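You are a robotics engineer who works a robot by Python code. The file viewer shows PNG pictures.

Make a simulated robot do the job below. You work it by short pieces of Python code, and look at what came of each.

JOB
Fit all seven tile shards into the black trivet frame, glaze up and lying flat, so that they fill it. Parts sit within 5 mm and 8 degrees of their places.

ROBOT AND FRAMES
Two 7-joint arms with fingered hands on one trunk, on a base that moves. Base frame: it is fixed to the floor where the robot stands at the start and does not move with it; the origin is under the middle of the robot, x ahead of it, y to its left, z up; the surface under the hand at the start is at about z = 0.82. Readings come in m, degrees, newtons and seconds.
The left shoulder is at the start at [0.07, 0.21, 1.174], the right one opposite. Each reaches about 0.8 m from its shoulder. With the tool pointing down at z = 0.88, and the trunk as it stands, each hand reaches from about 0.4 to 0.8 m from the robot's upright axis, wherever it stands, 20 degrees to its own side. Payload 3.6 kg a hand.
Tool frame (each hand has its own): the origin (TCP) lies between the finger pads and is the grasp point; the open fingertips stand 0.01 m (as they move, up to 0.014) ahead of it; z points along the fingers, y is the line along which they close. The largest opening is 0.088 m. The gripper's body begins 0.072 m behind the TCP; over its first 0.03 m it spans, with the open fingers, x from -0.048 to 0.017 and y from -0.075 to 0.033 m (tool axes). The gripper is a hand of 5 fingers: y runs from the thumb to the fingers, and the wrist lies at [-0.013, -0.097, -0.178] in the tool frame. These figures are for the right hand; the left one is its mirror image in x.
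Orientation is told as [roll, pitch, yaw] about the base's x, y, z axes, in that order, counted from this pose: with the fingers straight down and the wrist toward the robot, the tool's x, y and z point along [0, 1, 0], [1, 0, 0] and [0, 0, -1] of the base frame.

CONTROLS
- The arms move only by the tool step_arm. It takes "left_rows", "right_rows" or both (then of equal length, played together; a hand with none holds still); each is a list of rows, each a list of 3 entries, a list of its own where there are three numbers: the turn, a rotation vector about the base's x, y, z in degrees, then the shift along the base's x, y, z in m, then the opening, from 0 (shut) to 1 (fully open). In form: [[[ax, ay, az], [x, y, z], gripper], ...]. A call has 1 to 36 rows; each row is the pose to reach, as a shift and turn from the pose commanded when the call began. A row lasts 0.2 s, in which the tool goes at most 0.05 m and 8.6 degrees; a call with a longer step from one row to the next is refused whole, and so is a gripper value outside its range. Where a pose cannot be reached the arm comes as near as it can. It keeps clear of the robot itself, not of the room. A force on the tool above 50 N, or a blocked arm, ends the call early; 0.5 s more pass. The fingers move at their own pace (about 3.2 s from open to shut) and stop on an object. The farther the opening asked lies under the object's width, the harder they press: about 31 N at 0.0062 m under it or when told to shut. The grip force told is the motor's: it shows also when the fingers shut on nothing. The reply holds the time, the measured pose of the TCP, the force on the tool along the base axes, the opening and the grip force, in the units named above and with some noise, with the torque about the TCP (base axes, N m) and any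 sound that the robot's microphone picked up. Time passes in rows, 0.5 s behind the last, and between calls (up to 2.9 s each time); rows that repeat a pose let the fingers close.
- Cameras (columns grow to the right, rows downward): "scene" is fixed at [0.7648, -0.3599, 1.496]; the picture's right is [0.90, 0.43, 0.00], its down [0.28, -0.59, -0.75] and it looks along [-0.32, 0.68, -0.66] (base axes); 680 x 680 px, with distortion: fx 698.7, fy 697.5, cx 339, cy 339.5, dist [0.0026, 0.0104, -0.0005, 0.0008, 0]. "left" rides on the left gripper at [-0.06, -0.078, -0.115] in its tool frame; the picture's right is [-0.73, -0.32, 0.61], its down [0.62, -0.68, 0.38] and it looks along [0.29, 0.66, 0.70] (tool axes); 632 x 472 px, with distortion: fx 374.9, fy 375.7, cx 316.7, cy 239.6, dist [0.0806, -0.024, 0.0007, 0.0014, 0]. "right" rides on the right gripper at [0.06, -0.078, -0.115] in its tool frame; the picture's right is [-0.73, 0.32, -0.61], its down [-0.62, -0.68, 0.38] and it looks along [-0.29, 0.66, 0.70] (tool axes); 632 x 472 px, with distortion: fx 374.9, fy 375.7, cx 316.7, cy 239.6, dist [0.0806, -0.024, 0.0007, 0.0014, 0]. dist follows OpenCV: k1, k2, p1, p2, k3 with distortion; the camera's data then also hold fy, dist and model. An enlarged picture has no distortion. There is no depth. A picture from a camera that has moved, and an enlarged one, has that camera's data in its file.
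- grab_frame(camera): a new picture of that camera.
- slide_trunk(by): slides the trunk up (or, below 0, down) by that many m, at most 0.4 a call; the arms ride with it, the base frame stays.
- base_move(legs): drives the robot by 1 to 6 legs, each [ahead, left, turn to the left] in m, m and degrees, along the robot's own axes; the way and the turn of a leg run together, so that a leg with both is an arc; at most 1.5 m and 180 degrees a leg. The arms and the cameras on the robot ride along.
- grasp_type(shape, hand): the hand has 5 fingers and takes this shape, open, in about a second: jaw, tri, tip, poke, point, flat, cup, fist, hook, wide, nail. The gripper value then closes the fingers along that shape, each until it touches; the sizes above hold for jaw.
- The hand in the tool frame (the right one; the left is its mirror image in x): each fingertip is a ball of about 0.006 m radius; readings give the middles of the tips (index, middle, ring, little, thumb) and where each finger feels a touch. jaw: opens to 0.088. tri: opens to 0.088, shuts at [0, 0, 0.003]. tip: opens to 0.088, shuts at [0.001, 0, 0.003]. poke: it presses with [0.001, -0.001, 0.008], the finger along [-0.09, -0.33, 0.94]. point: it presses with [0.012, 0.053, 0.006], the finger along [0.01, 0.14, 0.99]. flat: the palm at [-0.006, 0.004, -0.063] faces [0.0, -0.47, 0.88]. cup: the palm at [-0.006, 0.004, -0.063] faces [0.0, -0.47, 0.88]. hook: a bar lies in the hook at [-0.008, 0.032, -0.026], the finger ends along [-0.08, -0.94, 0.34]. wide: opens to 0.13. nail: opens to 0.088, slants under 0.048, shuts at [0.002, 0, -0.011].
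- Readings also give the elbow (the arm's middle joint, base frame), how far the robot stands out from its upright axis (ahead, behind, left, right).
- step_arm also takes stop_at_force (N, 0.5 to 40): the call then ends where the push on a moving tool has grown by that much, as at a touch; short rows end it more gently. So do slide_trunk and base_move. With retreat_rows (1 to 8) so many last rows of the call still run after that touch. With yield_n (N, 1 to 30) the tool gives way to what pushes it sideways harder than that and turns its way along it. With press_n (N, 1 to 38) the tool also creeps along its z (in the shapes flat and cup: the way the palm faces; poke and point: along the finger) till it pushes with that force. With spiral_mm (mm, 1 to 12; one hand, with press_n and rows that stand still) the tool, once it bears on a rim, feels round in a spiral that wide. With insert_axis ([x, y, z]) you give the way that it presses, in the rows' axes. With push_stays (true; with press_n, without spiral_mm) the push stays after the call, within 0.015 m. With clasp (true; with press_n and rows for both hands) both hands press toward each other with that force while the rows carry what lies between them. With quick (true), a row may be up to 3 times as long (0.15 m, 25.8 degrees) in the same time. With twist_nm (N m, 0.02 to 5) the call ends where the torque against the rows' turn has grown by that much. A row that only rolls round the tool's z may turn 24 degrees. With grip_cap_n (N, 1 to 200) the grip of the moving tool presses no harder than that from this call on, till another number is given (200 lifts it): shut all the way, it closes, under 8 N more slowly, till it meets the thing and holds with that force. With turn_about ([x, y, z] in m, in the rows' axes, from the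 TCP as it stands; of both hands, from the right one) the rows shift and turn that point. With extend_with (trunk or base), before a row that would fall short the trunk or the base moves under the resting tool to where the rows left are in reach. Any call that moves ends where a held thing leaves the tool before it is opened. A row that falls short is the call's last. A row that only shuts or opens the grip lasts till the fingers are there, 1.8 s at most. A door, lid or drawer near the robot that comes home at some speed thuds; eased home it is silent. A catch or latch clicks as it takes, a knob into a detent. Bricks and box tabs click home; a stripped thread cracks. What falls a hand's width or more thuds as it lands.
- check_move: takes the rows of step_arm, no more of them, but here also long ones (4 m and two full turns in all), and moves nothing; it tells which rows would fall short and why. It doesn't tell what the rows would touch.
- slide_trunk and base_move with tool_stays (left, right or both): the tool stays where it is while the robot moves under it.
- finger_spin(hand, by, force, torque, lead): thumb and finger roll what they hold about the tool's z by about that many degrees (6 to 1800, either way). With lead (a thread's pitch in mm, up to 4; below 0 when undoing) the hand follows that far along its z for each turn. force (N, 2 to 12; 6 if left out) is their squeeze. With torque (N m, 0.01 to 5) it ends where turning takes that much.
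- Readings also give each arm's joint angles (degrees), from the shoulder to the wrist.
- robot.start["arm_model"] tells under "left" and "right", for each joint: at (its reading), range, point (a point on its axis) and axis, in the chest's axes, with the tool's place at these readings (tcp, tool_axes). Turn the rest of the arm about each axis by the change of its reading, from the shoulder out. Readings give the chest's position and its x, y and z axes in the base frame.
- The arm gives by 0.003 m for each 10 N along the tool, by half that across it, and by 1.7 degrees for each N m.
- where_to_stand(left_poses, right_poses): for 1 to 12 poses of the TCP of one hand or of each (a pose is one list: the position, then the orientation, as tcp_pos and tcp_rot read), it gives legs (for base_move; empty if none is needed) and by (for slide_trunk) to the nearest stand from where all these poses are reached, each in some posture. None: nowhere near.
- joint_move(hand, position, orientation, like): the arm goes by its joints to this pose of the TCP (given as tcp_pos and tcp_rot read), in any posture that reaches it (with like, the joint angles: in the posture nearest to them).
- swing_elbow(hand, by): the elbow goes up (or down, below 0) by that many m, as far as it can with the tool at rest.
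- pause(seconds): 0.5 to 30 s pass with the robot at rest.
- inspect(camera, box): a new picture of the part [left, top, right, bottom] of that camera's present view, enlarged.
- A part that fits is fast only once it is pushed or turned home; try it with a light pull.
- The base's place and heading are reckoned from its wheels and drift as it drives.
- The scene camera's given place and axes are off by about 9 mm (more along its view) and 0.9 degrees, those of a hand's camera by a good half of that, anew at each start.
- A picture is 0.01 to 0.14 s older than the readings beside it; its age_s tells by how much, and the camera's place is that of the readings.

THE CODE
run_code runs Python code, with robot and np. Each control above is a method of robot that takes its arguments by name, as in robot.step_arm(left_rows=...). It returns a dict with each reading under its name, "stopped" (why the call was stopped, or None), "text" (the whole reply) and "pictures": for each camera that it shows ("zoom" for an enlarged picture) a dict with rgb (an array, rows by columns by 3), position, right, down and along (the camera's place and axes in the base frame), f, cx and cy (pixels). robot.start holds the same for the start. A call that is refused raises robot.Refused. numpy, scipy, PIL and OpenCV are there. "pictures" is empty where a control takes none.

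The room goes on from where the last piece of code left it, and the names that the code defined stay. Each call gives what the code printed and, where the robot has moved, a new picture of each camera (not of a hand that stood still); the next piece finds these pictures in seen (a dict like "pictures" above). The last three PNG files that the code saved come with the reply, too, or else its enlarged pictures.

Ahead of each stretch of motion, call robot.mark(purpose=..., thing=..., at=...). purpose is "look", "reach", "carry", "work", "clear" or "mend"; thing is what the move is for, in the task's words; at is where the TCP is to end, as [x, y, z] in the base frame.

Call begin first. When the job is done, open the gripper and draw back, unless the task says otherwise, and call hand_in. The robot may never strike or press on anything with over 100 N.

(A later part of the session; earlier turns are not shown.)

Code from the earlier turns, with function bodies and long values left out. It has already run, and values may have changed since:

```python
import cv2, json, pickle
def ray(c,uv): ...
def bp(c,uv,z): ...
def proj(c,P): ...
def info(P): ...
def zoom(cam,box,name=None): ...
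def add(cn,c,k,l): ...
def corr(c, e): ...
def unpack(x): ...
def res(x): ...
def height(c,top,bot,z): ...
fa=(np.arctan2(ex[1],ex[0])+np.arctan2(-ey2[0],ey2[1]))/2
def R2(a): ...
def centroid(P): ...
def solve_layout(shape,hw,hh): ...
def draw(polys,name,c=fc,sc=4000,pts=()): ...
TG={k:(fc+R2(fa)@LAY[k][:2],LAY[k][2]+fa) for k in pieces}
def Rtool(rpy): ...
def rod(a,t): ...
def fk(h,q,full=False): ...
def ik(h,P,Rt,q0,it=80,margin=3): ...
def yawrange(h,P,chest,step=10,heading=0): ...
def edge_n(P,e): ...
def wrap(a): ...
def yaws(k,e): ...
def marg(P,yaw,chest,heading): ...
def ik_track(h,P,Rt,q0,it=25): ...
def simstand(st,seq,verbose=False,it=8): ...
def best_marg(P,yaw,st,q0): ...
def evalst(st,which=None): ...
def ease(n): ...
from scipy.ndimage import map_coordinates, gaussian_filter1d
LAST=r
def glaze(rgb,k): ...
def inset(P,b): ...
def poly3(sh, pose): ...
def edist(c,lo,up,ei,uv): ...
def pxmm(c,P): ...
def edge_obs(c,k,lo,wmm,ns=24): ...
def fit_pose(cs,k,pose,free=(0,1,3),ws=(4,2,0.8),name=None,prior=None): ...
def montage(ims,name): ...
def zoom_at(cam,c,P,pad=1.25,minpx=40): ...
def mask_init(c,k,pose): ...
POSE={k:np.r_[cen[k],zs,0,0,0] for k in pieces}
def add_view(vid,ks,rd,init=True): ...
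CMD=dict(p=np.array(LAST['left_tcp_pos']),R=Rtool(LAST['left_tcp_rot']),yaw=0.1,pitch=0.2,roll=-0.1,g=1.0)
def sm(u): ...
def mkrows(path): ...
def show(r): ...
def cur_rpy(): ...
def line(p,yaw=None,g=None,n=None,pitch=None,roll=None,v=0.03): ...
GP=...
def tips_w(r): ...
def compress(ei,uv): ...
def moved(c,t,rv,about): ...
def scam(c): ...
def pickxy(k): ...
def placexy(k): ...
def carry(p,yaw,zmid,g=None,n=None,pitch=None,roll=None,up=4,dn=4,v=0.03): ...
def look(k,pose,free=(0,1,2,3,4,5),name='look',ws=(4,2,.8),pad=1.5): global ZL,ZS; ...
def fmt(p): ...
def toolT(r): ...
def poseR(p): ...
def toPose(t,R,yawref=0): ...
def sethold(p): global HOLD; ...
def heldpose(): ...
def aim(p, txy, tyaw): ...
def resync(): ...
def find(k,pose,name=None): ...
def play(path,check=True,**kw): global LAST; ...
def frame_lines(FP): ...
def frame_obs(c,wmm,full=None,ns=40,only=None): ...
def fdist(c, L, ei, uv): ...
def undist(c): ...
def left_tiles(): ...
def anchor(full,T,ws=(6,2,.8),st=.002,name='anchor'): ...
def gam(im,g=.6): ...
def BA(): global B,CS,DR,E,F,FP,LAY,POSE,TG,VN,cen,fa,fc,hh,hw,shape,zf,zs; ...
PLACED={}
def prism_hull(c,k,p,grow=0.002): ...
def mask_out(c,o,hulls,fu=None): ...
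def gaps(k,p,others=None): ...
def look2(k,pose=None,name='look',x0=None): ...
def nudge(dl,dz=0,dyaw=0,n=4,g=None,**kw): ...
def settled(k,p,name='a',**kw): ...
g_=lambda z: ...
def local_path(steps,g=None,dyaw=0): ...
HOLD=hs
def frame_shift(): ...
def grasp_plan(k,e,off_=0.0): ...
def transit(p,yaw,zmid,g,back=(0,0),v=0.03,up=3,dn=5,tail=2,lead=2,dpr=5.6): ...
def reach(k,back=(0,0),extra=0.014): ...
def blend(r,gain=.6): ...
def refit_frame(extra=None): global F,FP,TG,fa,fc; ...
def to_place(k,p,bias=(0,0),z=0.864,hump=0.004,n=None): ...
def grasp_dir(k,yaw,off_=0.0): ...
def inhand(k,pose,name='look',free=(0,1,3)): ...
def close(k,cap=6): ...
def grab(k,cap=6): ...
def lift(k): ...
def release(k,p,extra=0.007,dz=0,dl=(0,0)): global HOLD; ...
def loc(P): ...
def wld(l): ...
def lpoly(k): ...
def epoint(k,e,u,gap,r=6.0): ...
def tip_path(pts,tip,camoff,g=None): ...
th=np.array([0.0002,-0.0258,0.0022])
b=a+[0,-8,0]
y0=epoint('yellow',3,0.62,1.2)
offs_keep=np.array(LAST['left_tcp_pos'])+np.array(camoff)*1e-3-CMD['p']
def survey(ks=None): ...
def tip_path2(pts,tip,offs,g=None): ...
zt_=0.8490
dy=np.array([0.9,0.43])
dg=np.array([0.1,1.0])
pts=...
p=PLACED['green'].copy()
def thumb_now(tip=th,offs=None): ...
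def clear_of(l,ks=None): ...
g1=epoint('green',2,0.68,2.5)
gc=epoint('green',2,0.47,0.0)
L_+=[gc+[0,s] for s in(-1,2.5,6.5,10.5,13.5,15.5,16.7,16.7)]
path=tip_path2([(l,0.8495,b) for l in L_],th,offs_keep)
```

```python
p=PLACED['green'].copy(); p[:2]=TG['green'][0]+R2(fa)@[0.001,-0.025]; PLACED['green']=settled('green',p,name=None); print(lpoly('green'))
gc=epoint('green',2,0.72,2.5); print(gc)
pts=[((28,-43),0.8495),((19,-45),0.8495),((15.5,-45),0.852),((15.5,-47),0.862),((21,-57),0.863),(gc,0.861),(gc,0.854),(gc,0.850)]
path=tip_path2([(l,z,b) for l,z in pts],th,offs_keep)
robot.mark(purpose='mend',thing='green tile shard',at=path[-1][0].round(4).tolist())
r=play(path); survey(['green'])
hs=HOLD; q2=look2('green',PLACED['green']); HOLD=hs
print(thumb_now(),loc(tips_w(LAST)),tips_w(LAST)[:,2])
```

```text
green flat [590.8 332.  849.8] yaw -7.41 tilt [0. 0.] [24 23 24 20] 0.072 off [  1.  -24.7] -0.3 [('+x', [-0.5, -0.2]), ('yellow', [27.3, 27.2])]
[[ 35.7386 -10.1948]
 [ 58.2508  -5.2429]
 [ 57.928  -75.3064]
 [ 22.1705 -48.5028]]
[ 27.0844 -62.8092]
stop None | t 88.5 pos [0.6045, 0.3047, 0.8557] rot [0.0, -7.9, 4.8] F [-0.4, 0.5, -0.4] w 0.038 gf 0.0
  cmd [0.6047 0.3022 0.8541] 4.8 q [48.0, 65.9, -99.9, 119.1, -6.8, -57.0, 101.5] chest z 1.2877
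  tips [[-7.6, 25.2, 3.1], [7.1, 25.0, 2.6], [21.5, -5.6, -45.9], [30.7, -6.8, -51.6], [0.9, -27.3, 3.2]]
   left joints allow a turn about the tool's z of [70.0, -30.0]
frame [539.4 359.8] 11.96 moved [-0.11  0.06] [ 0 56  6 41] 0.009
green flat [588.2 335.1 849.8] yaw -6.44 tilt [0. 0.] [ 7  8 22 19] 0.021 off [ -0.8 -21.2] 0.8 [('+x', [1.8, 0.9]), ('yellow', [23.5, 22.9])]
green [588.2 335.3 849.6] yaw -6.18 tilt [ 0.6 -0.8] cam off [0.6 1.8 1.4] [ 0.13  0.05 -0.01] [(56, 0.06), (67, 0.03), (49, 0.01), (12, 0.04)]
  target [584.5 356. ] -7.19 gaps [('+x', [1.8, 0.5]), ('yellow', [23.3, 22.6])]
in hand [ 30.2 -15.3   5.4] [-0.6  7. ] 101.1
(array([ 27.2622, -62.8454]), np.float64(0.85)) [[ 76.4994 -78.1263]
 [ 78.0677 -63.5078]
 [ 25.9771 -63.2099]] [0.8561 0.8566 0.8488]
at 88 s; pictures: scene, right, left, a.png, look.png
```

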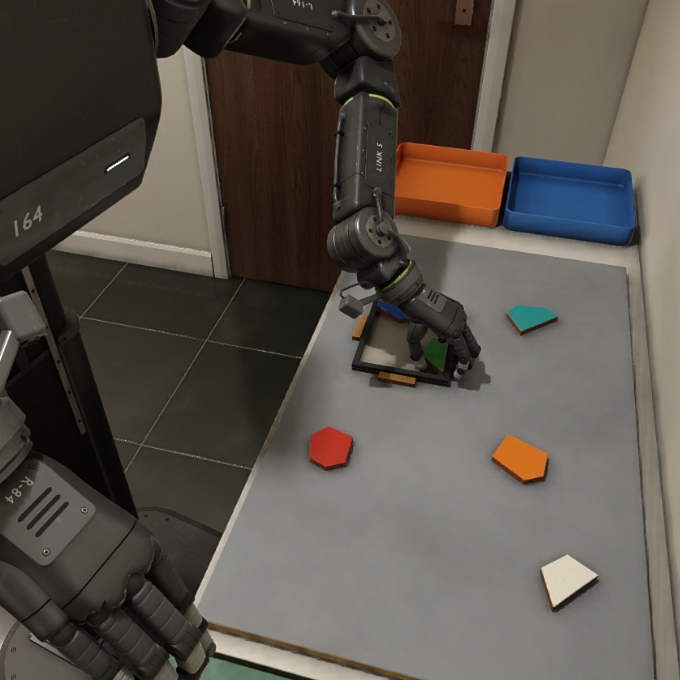

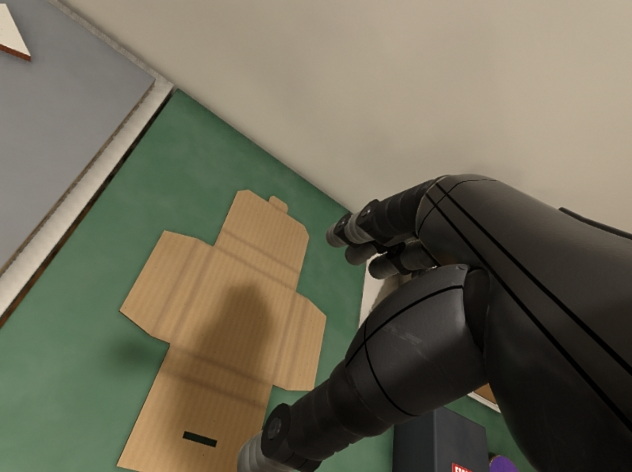

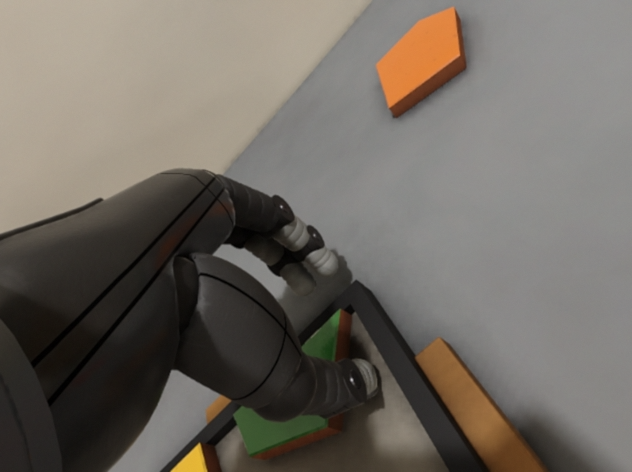

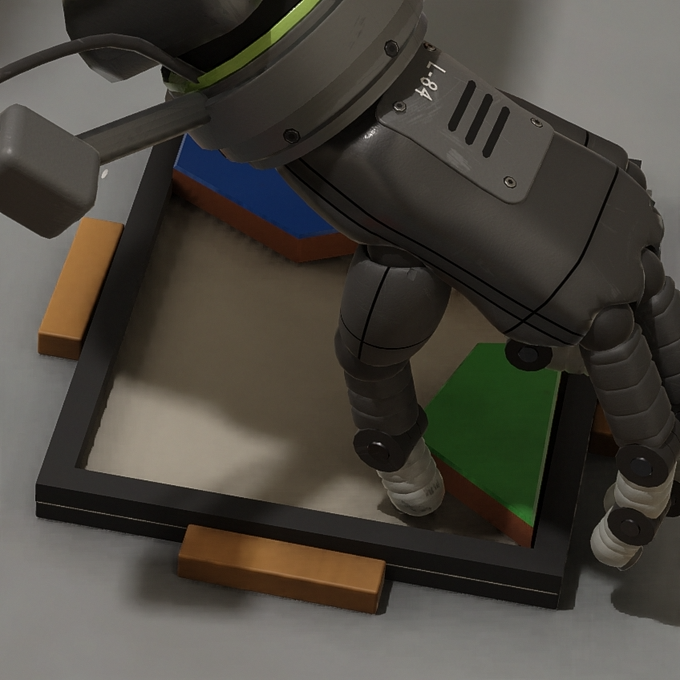

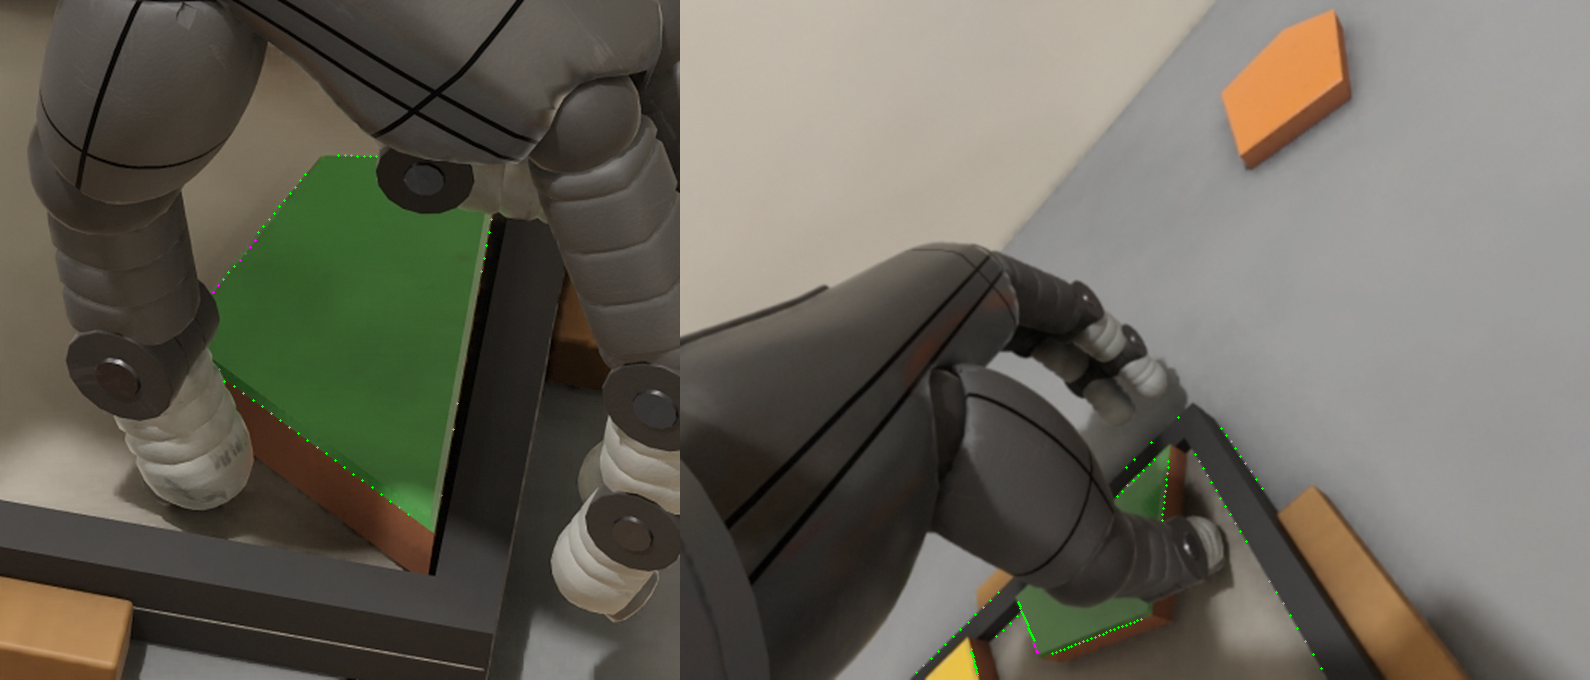

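```python
gc=epoint('green',2,0.58,0.0); print(gc)
L_=[gc+[-1.5,-3]]+[gc+np.array([1.6,22.2])*u for u in (0,.14,.32,.5,.68,.82,.92,.97,1,1)]
path=tip_path2([(l,0.850,b) for l in L_],th,offs_keep)
robot.mark(purpose='mend',thing='green tile shard',at=path[-1][0].round(4).tolist())
r=play(path,stop_at_force=4)
PLACED['green'][:2]+=R2(fa)@[0.0015,0.021]; refit_frame(); PLACED['green']=settled('green',PLACED['green'],name='b'); zoom('scene',[345,280,470,395],'a');
```

```text
[ 32.3214 -61.2142]
stop None | t 90.8 pos [0.606, 0.3281, 0.8553] rot [0.1, -7.9, 4.9] F [-0.4, -0.9, 0.1] w 0.0389 gf 0.1
  cmd [0.6063 0.3269 0.8541] 4.8 q [47.6, 69.0, -99.3, 117.8, -7.3, -52.5, 101.5] chest z 1.2879
  tips [[-7.6, 25.2, 3.1], [7.1, 25.0, 2.6], [21.5, -5.6, -45.9], [30.7, -6.8, -51.6], [0.1, -26.3, 3.4]]
   left joints allow a turn about the tool's z of [320.0, -30.0]
frame [539.4 359.8] 11.97 moved [0.01 0.01] [ 5 71 15 48] 0.007
green flat [585.6 355.  849.8] yaw -7.34 tilt [0. 0.] [13 15 11 10] 0.045 off [ 0.8 -1.2] -0.1 [('+x', [-0.3, -0.1]), ('yellow', [4.2, 4.0])]
at 91 s; pictures: scene, left, b.png, a.png
```

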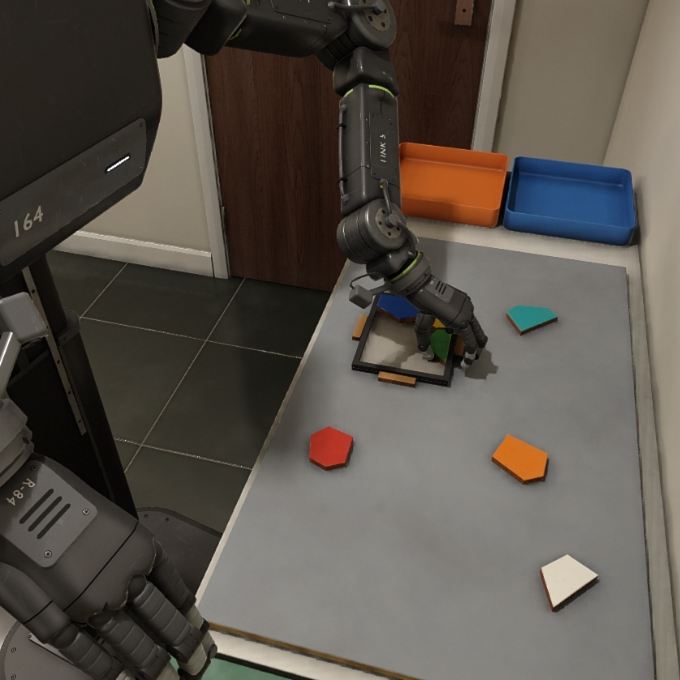

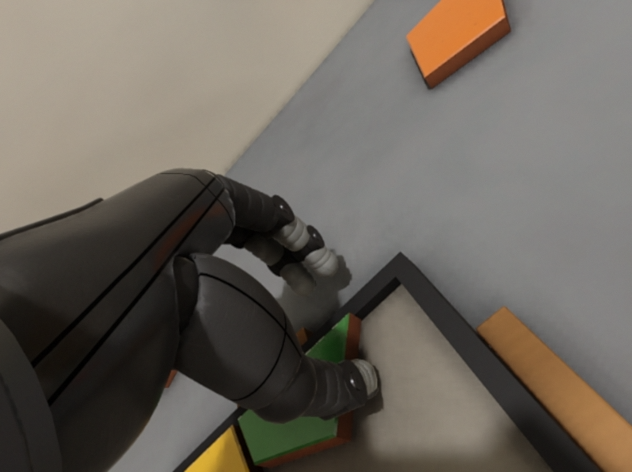

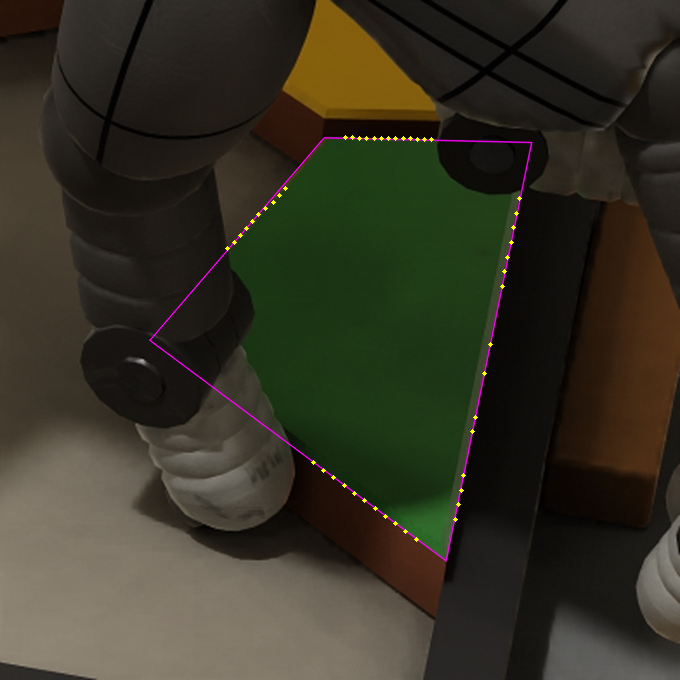

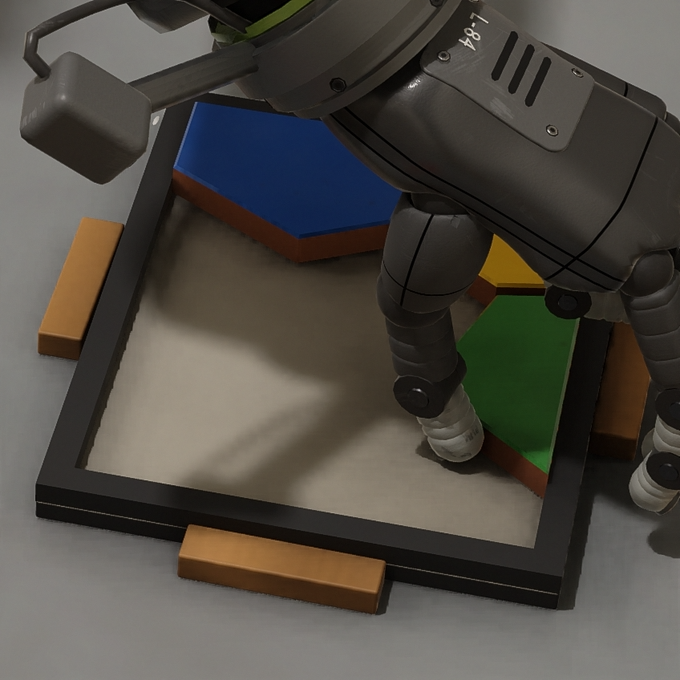

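```python
r=play(local_path([(0,1.2,0),(0,2.3,0),(0,3.0,0),(0,3.0,0)]),check=False,stop_at_force=4)
PLACED['green'][:2]+=R2(fa)@[0,0.0025]; PLACED['green']=settled('green',PLACED['green'],name=None)
GP['white']=grasp_dir('white',-33.5)
r=reach('white',back=R2(fa)@[-0.002,-0.003])
if r:
    survey(); inhand('white',POSE['white'],name='b')
```

```text
stop None | t 91.8 pos [0.6072, 0.3307, 0.856] rot [0.1, -7.9, 4.9] F [0.1, 0.1, 0.3] w 0.0389 gf 0.1
  cmd [0.6057 0.3298 0.8541] 4.8 q [47.6, 69.5, -99.2, 117.9, -7.3, -52.2, 101.5] chest z 1.2879
  tips [[-7.6, 25.2, 3.1], [7.1, 25.0, 2.6], [21.5, -5.6, -45.9], [30.7, -6.8, -51.6], [0.1, -26.3, 3.4]]
   left joints allow a turn about the tool's z of [320.0, -30.0]
green flat [585.2 357.  849.8] yaw -7.35 tilt [0. 0.] [14 16 11  9] 0.06 off [0.9 0.8] -0.2 [('+x', [-0.4, -0.2]), ('yellow', [2.2, 2.1])]
white [('index', 1, 22.1, 38.1, 26.5, 2.5), ('middle', 1, 21.5, 24.1, 40.5, 2.5), ('thumb', 3, -25.6, 14.0, 20.8, 3.9)] w 36.4
stop None | t 96.1 pos [0.822, 0.0777, 0.8598] rot [0.2, 0.1, -33.4] F [0.1, 0.4, 0.3] w 0.0495 gf 0.0
  cmd [0.8221 0.0783 0.86  ] -33.5 q [73.6, 13.5, -113.5, 55.7, 73.2, -23.2, 26.2] chest z 1.2869
  tips [[-8.2, 30.8, 2.7], [7.2, 31.0, 3.8], [21.5, -5.6, -45.9], [30.7, -6.8, -51.6], [0.3, -31.8, 2.5]]
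   left joints allow a turn about the tool's z of [0.0, 0.0]
frame [539.4 359.9] 11.97 moved [0.   0.04] [ 6 71 78 43] 0.03
blue flat [504.6 407.1 849.8] yaw -143.72 tilt [0. 0.] [20 24 24 24 24] 0.042 off [-0.8 -0.2] 0.2 [('-x', [-0.2, -0.2]), ('+y', [0.9, 0.7]), ('yellow', [1.0, 0.5])]
yellow flat [562.9 414.7 849.8] yaw 30.26 tilt [0. 0.] [24  0 24 24  9] 0.015 off [0.6 1. ] 0.0 [('+y', [-0.3, -0.3]), ('+x', [-0.1, -0.0]), ('green', [1.6, 1.5]), ('blue', [2.4, 2.5])]
green flat [585.2 357.  849.8] yaw -7.24 tilt [0. 0.] [24 24 24 24] 0.057 off [0.9 0.7] -0.1 [('+x', [-0.3, -0.3]), ('yellow', [1.5, 1.6])]
white left cam [824.3  76.2 843.6] yaw 0.12 tilt [0. 0.] [ 0 18 24  5] 0.01
at 96 s; pictures: scene, left, a.png, b.png
```

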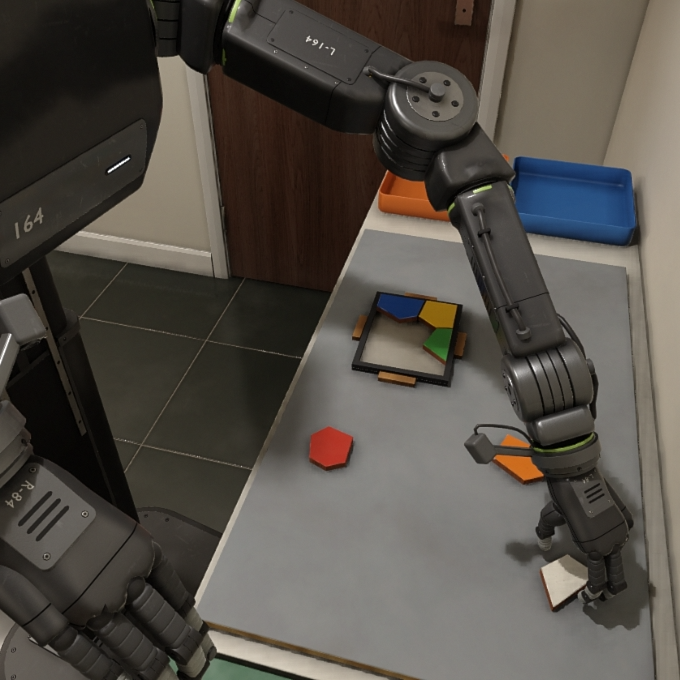

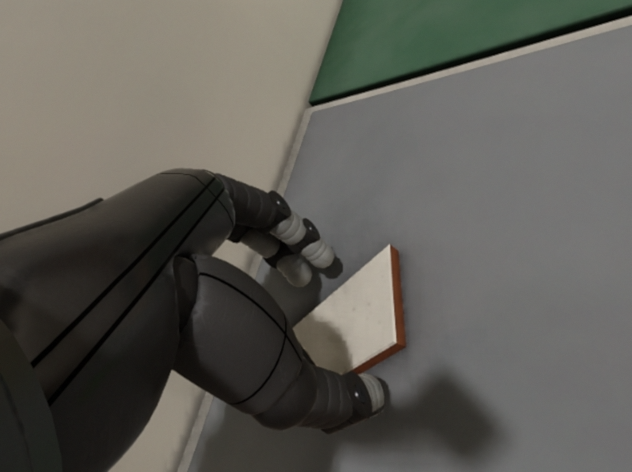

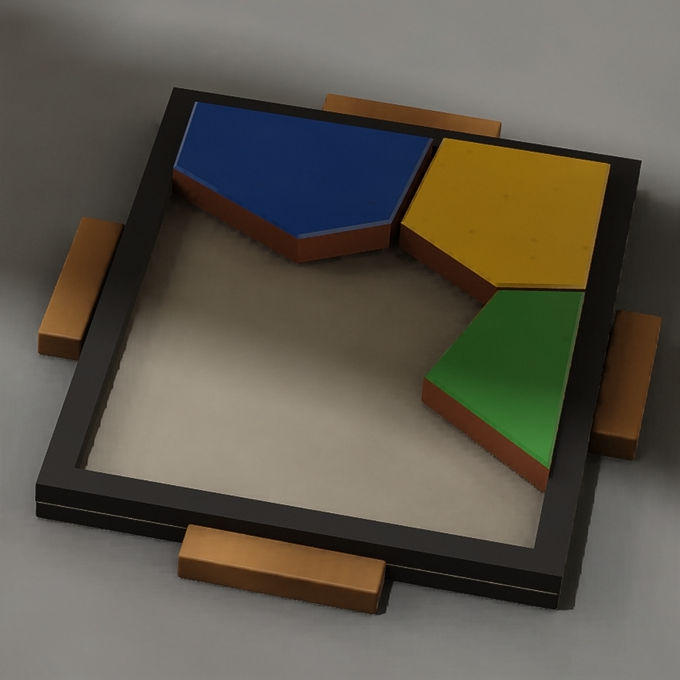

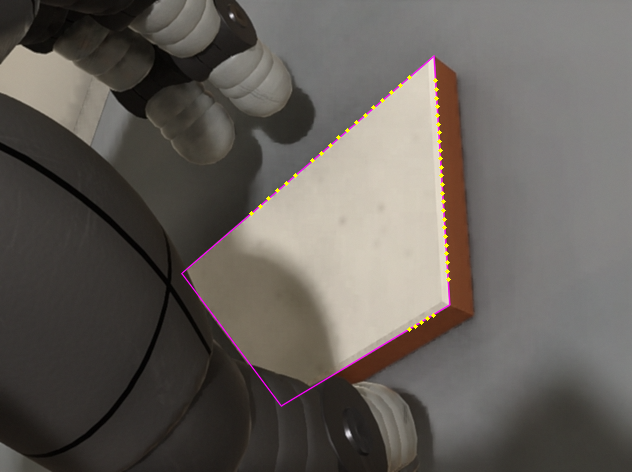

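```python
_glaze=glaze
def edge_obs(c,k,lo,wmm,ns=24):
    img=cv2.GaussianBlur(c['rgb'].astype(np.float32),(0,0),0.8); H,Wd=img.shape[:2]
    Q=proj(c,lo); s=pxmm(c,lo.mean(0)); w=max(3,wmm*s); dl=max(2.5,0.45*s); EI=[];UV=[]
    ts=np.arange(-w-dl,w+dl+.01,.5); m=int(round(dl*2))
    for i in range(len(Q)):
        p,q=Q[i],Q[(i+1)%len(Q)]; d=(q-p)/np.linalg.norm(q-p); n=np.array([d[1],-d[0]])
        for u in np.linspace(.1,.9,ns):
            pts=p+(q-p)*u+ts[:,None]*n
            if pts.min()<1 or pts[:,0].max()>Wd-2 or pts[:,1].max()>H-2: continue
            pr=np.stack([map_coordinates(img[...,j],[pts[:,1],pts[:,0]],order=1) for j in range(3)],1)
            g=np.linalg.norm(gaussian_filter1d(pr,1.5,axis=0,order=1),axis=1); ok=np.zeros(len(ts),bool)
            if k=='white':
                sat=1-pr[:,2]/(pr[:,0]+1e-3); gl=(sat>.05)&(sat<.34)&(pr[:,0]>70); ok[m:-m]=gl[:-2*m]&(pr[:-2*m,2]>1.2*pr[2*m:,2])
            else:
                gl=glaze(pr,k); ok[m:-m]=gl[:-2*m]
                if k not in('orange','red'): ok[m:-m]&=~gl[2*m:]
            gg=g*ok; j=gg.argmax()
            if gg[j]<1.2 or g[j]<g[j-1] or g[j]<g[j+1]: continue
            o=0.5*(g[j-1]-g[j+1])/(g[j-1]-2*g[j]+g[j+1]-1e-9)
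            EI.append(i);UV.append(p+(q-p)*u+(ts[j]+o*.5)*n)
    return np.array(EI,int),np.array(UV).reshape(-1,2)
HP=grab('white')
if HP is not None and LAST['left_grip_force']>4: HP=lift('white')
if HP is not None and LAST['left_grip_force']>4: HP=to_place('white',HP,bias=(0.5,-1.0),z=0.864,hump=0.008,n=27)
```

```text
white left cam [824.3  76.2 843.6] yaw 0.07 tilt [0. 0.] [18 24 24 21] 0.043
move [  0.7  -0.4 -14.2]
stop None | t 97.5 pos [0.823, 0.0787, 0.8463] rot [0.2, 0.2, -33.4] F [-0.4, -0.2, -0.3] w 0.0495 gf 0.0
  cmd [0.8228 0.0779 0.8458] -33.5 q [71.6, 12.3, -113.0, 52.4, 75.0, -22.2, 23.1] chest z 1.2869
  tips [[-8.2, 30.8, 2.7], [7.2, 31.0, 3.8], [21.5, -5.6, -45.9], [30.7, -6.8, -51.6], [0.3, -31.8, 2.5]]
   left joints allow a turn about the tool's z of [0.0, 0.0]
stop None | t 99.8 pos [0.8218, 0.0784, 0.8462] rot [0.2, 0.1, -33.4] F [1.0, 0.2, 2.9] w 0.0335 gf 6.4
  cmd [0.8228 0.0779 0.8462] -33.5 q [71.3, 12.1, -112.8, 51.8, 75.4, -22.1, 22.4] chest z 1.2869
  tips [[-7.4, 22.5, 2.5], [7.2, 23.6, 2.4], [20.8, -4.4, -55.3], [31.3, -5.2, -58.3], [0.4, -22.4, 2.6]]
   left_mean force [-0.01, 0.02, 2.91]
   left_touch [[-0.0079, 0.0189, 0.0026], [0.0061, 0.0188, 0.0037], None, None, [-0.0008, -0.018, 0.0024]]
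   right_mean force [-0.14, -0.13, 0.22]
   left joints allow a turn about the tool's z of [0.0, 0.0]
white left cam [823.5  76.7 844.3] yaw -0.80 tilt [0. 0.] [ 0 23 24  6] 0.015
in hand [-0.5  2.3  1.9] [ 0.2 -0.1] 57.4
stop None | t 101.3 pos [0.8237, 0.0803, 0.8689] rot [0.0, 0.1, -33.3] F [0.1, -0.2, -0.5] w 0.0334 gf 5.8
  cmd [0.8228 0.0779 0.8667] -33.5 q [74.1, 14.4, -112.3, 57.0, 72.8, -24.4, 26.0] chest z 1.2869
  tips [[-7.4, 22.5, 2.5], [6.2, 21.8, 2.7], [20.8, -4.4, -55.3], [31.3, -5.2, -58.3], [0.4, -22.4, 2.6]]
   left_touch [[-0.0079, 0.0187, 0.0029], [0.007, 0.018, 0.0028], None, None, [-0.0007, -0.0179, 0.0029]]
   left joints allow a turn about the tool's z of [0.0, 0.0]
white left cam [822.5  79.  867. ] yaw -0.23 tilt [-0.2  0.1] [ 0 23 24  6] 0.026
in hand [-1.7 -0.3  1.9] [ 0.2 -0.1] 56.9
stop None | t 107.6 pos [0.4978, 0.3589, 0.8663] rot [0.0, -0.2, -170.2] F [-0.6, 0.8, -0.4] w 0.0338 gf 6.5
  cmd [0.4983 0.3575 0.864 ] -170.3 q [76.9, 60.4, -120.2, 100.3, 104.6, -75.6, -137.4] chest z 1.2889
  tips [[-7.4, 22.5, 2.5], [7.3, 23.2, 3.0], [22.1, -4.2, -55.5], [31.3, -5.2, -58.3], [-0.6, -22.5, 2.7]]
   left_touch [[-0.009, 0.0199, 0.0033], [0.0079, 0.0182, 0.0035], None, None, [-0.0011, -0.0174, 0.0035]]
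   left joints allow a turn about the tool's z of [90.0, -110.0]
white [495.8 360.4 863.5] yaw -136.71 tilt [0.1 0.7] cam off [-1.2  1.2  0.3] [ 0.02  0.2  -0.04] [(48, 0.01), (46, 0.03), (10, 0.01), (138, 0.03)]
  target [497.6 360.1] -137.06 gaps [('-x', [-1.0, -1.3]), ('blue', [1.2, 1.0])]
in hand [-0.4  0.7  3.1] [ 0.2 -0.4] 56.5
at 108 s; pictures: scene, left, a.png, look.png
```

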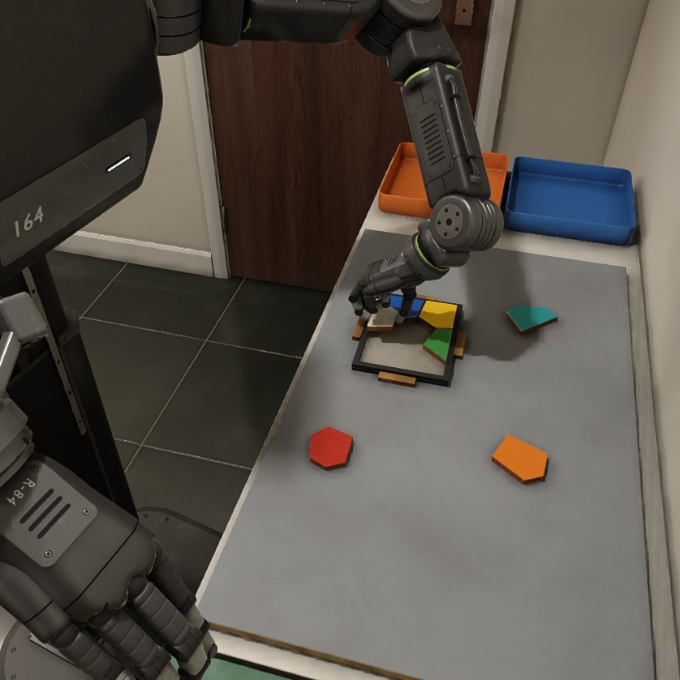

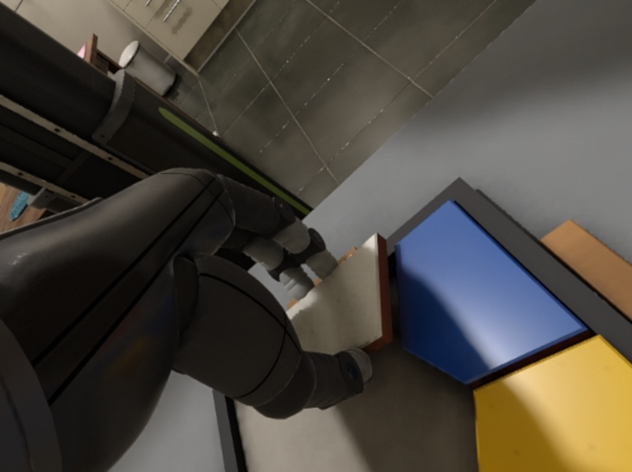

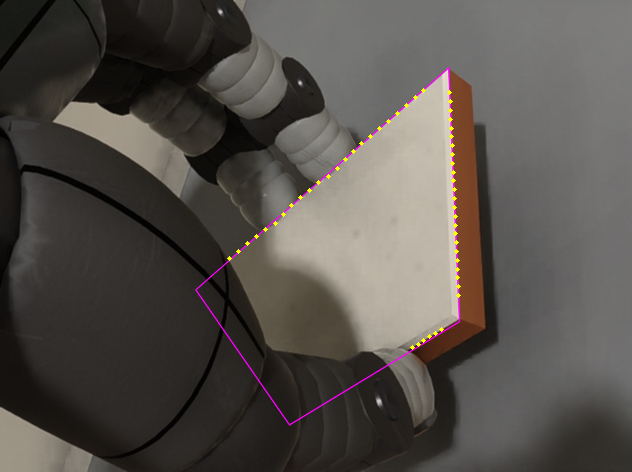

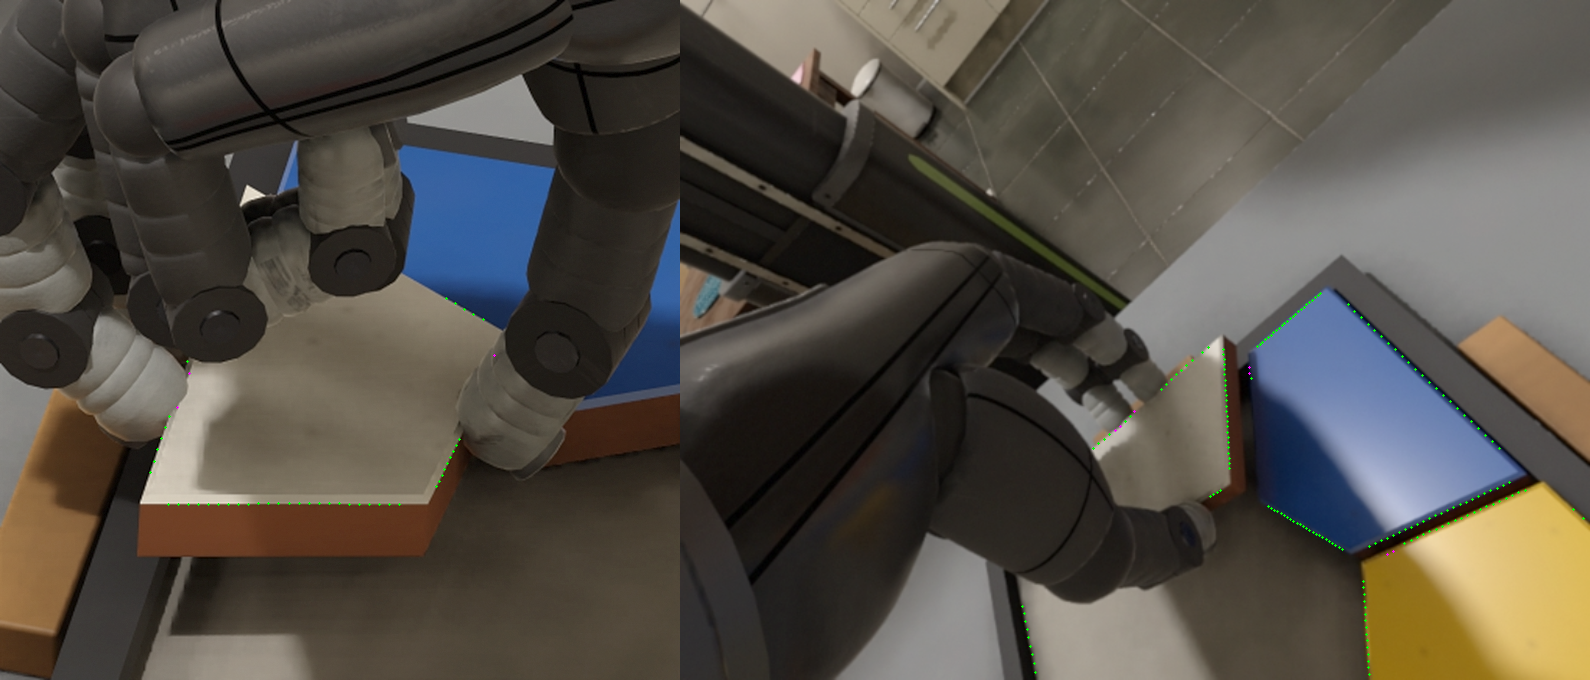

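```python
r=nudge([2.3,-1.0],dz=-6.5,dyaw=-0.3,n=5)
HP=look2('white')
```

```text
stop None | t 109.0 pos [0.4995, 0.3576, 0.859] rot [0.4, -0.2, -170.7] F [0.0, 0.4, -0.5] w 0.0328 gf 6.2
  cmd [0.5007 0.357  0.8575] -170.6 q [75.9, 59.5, -120.0, 98.8, 104.7, -74.9, -138.7] chest z 1.2889
  tips [[-7.6, 22.6, 3.6], [7.3, 23.2, 3.0], [22.1, -4.2, -55.5], [31.3, -5.2, -58.3], [-0.2, -22.0, 1.9]]
   left_touch [[-0.0081, 0.0194, 0.0046], [0.0088, 0.0185, 0.0036], None, None, [-0.0005, -0.0183, 0.0026]]
   left joints allow a turn about the tool's z of [90.0, -110.0]
white [498.5 359.7 856. ] yaw -137.67 tilt [-1.7  0.5] cam off [-0.7  1.2  0.4] [-0.    0.08  0.01] [(53, 0.01), (48, 0.03), (23, 0.02), (139, 0.03)]
  target [497.6 360.1] -137.06 gaps [('-x', [1.0, 1.7]), ('blue', [0.8, 1.4])]
in hand [-0.9  0.1  3.4] [-1.2 -0.6] 57.0
at 109 s; pictures: scene, left, look.png
```

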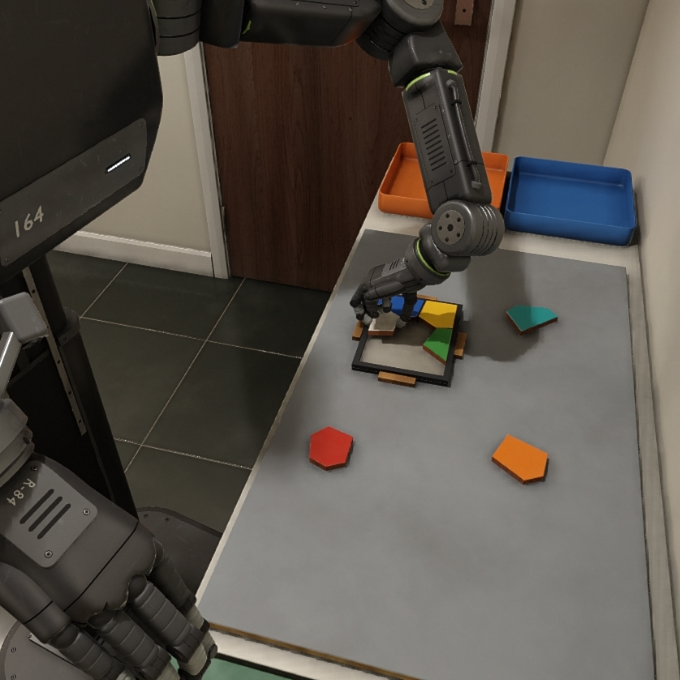

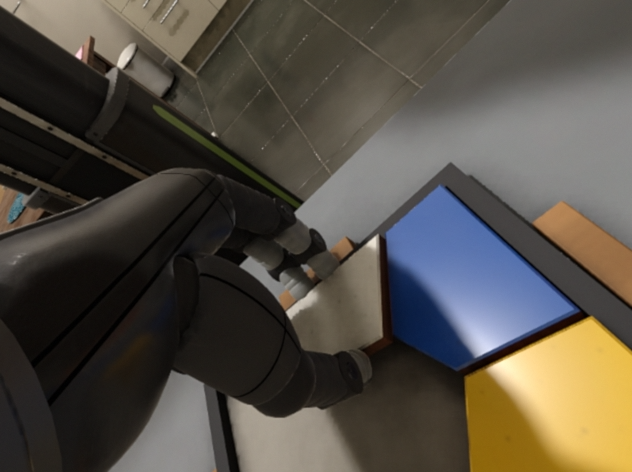

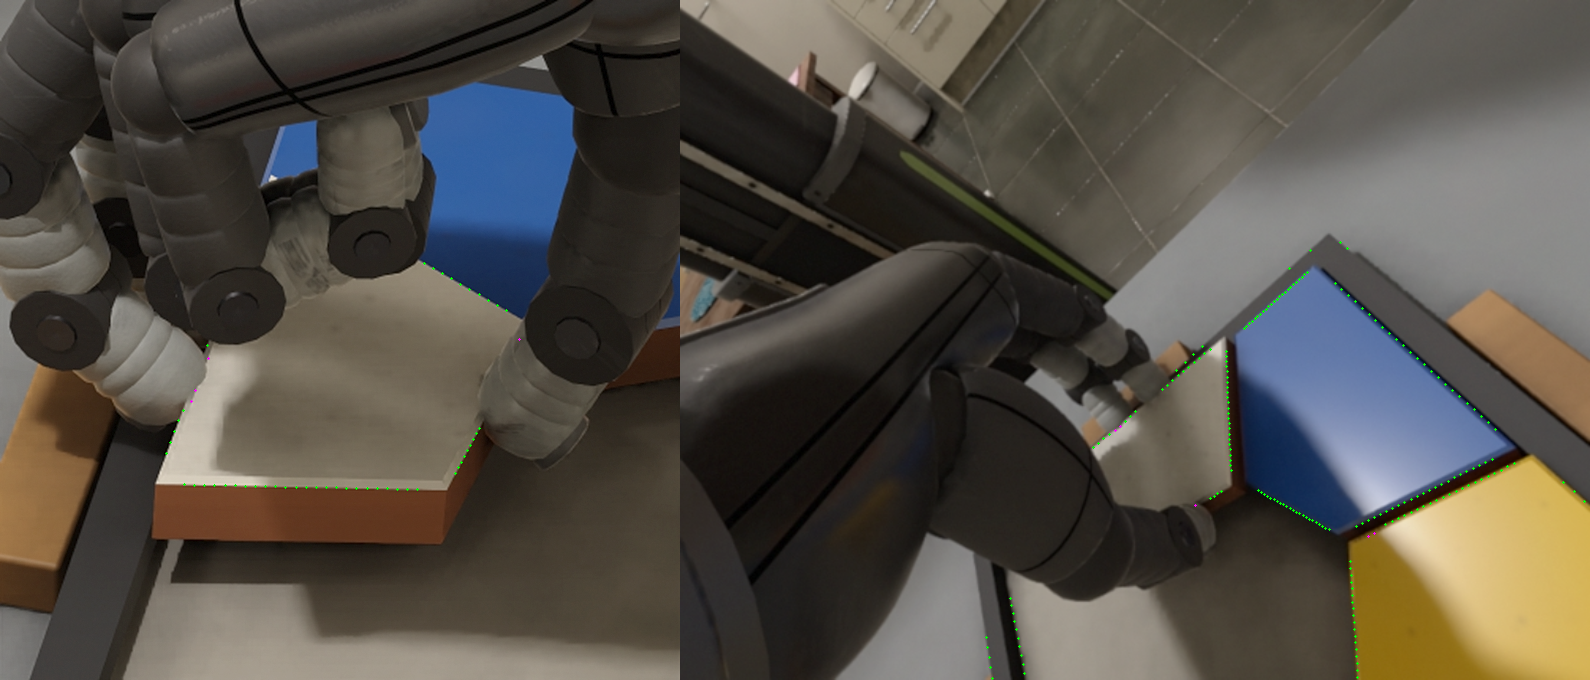

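```python
PW,PW2=release('white',HP,extra=0.009)
```

```text
stop None | t 110.7 pos [0.499, 0.358, 0.8588] rot [0.4, -0.2, -170.7] F [0.7, 0.1, -0.1] w 0.0454 gf 0.0
  cmd [0.5007 0.357  0.8575] -170.6 q [75.9, 59.6, -120.0, 98.8, 104.6, -74.9, -138.7] chest z 1.2889
  tips [[-8.3, 29.4, 3.8], [8.0, 29.7, 2.4], [20.6, -6.2, -47.9], [30.5, -7.2, -51.1], [0.2, -29.3, 3.1]]
   left_mean force [0.08, 0.02, -0.23]
   right_mean force [-0.08, 0.07, 0.26]
   left joints allow a turn about the tool's z of [90.0, -110.0]
white flat [497.7 359.5 849.8] yaw -137.55 tilt [0. 0.] [24 16 13 24] 0.02 off [ 0.  -0.6] -0.5 [('-x', [0.4, 0.9]), ('blue', [1.0, 1.4])]
white [497.7 359.5 849.8] yaw -137.50 tilt [-0. -0.] cam off [-0.8  1.2  0.5] [ 0.03  0.08 -0.01] [(77, 0.01), (67, 0.02), (16, 0.01), (135, 0.03)]
  target [497.6 360.1] -137.06 gaps [('-x', [0.4, 0.9]), ('blue', [1.0, 1.4])]
in hand [-0.4  0.4  9.4] [0.4 0.2] 56.8
at 111 s; pictures: scene, left, look.png
```

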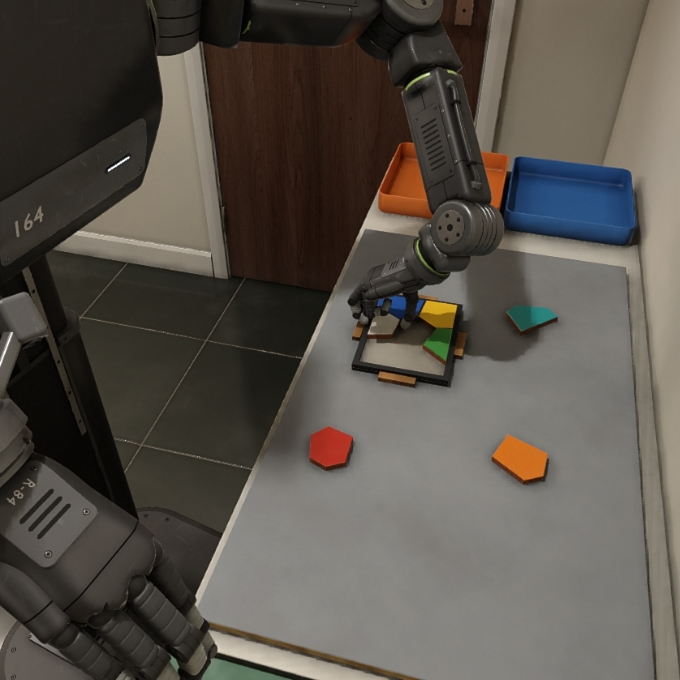

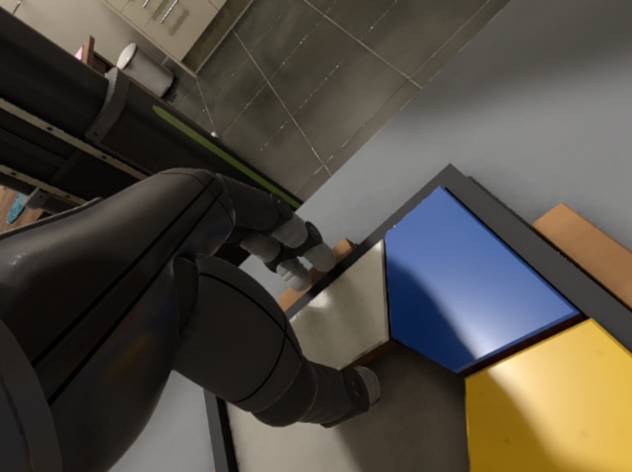

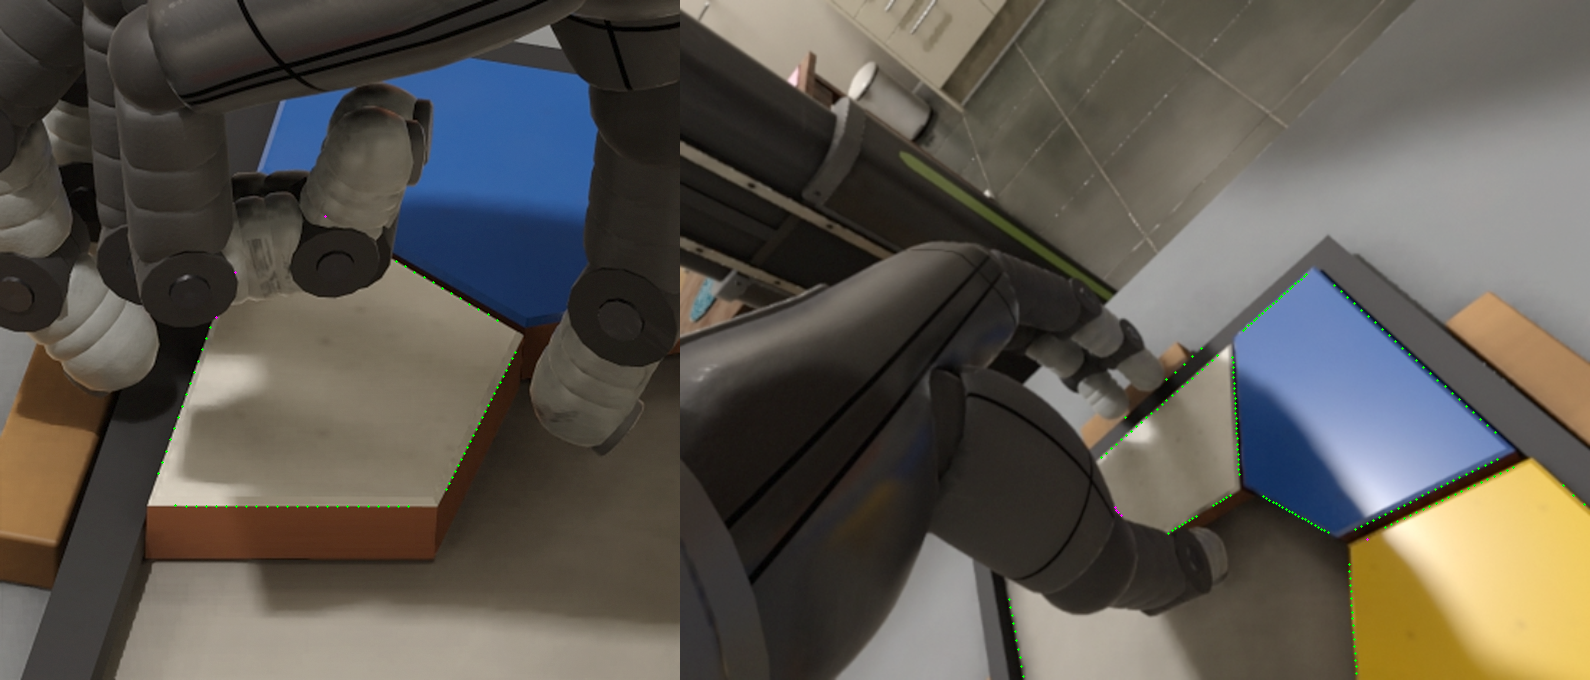

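```python
PLACED['white']=PW
GP['orange']=grasp_dir('orange',-106)
r=reach('orange')
if r:
    survey(); inhand('orange',POSE['orange'],name='b')
```

```text
orange [('index', 3, 29.3, 26.6, 20.7, -6.1), ('middle', 3, 30.8, 12.5, 34.8, -6.1), ('thumb', 0, -30.0, 32.4, 20.0, -6.3)] w 49.0
stop None | t 114.1 pos [0.7428, 0.2121, 0.863] rot [-0.1, 0.1, -106.1] F [-0.8, -0.5, -0.7] w 0.0632 gf 0.0
  cmd [0.7418 0.2103 0.86  ] -106.0 q [70.4, 25.7, -105.5, 44.4, 136.1, -64.7, -106.0] chest z 1.2867
  tips [[-7.8, 36.9, 4.0], [6.3, 38.5, 3.0], [20.4, -6.1, -46.6], [30.5, -7.2, -51.1], [0.0, -38.4, 2.7]]
   left joints allow a turn about the tool's z of [10.0, -60.0]
frame [539.4 359.9] 11.97 moved [-0.  0.] [ 6 71 78 43] 0.031
blue flat [504.6 407.2 849.8] yaw -143.75 tilt [0. 0.] [24 12 24 24 10] 0.024 off [-0.7 -0.1] 0.1 [('-x', [-0.1, -0.1]), ('+y', [0.9, 0.7]), ('yellow', [2.5, 2.3]), ('white', [1.4, 1.0])]
yellow flat [563.  414.7 849.8] yaw 30.27 tilt [0. 0.] [24 12 24 24  1] 0.012 off [0.7 0.9] 0.0 [('+y', [-0.2, -0.3]), ('+x', [-0.2, -0.1]), ('green', [1.5, 1.4]), ('blue', [2.5, 2.6])]
green flat [585.2 357.  849.8] yaw -7.25 tilt [0. 0.] [24 24 24 24] 0.048 off [0.8 0.8] -0.1 [('+x', [-0.2, -0.2]), ('yellow', [1.3, 1.4])]
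white flat [497.9 359.5 849.8] yaw -137.59 tilt [0. 0.] [24 24 24 24] 0.006 off [ 0.1 -0.7] -0.5 [('-x', [0.5, 1.1]), ('blue', [1.1, 1.5])]
orange left cam [741.8 211.3 843.6] yaw 0.06 tilt [0. 0.] [19  0 17 22 24] 0.057
at 114 s; pictures: scene, left, a.png, b.png
```

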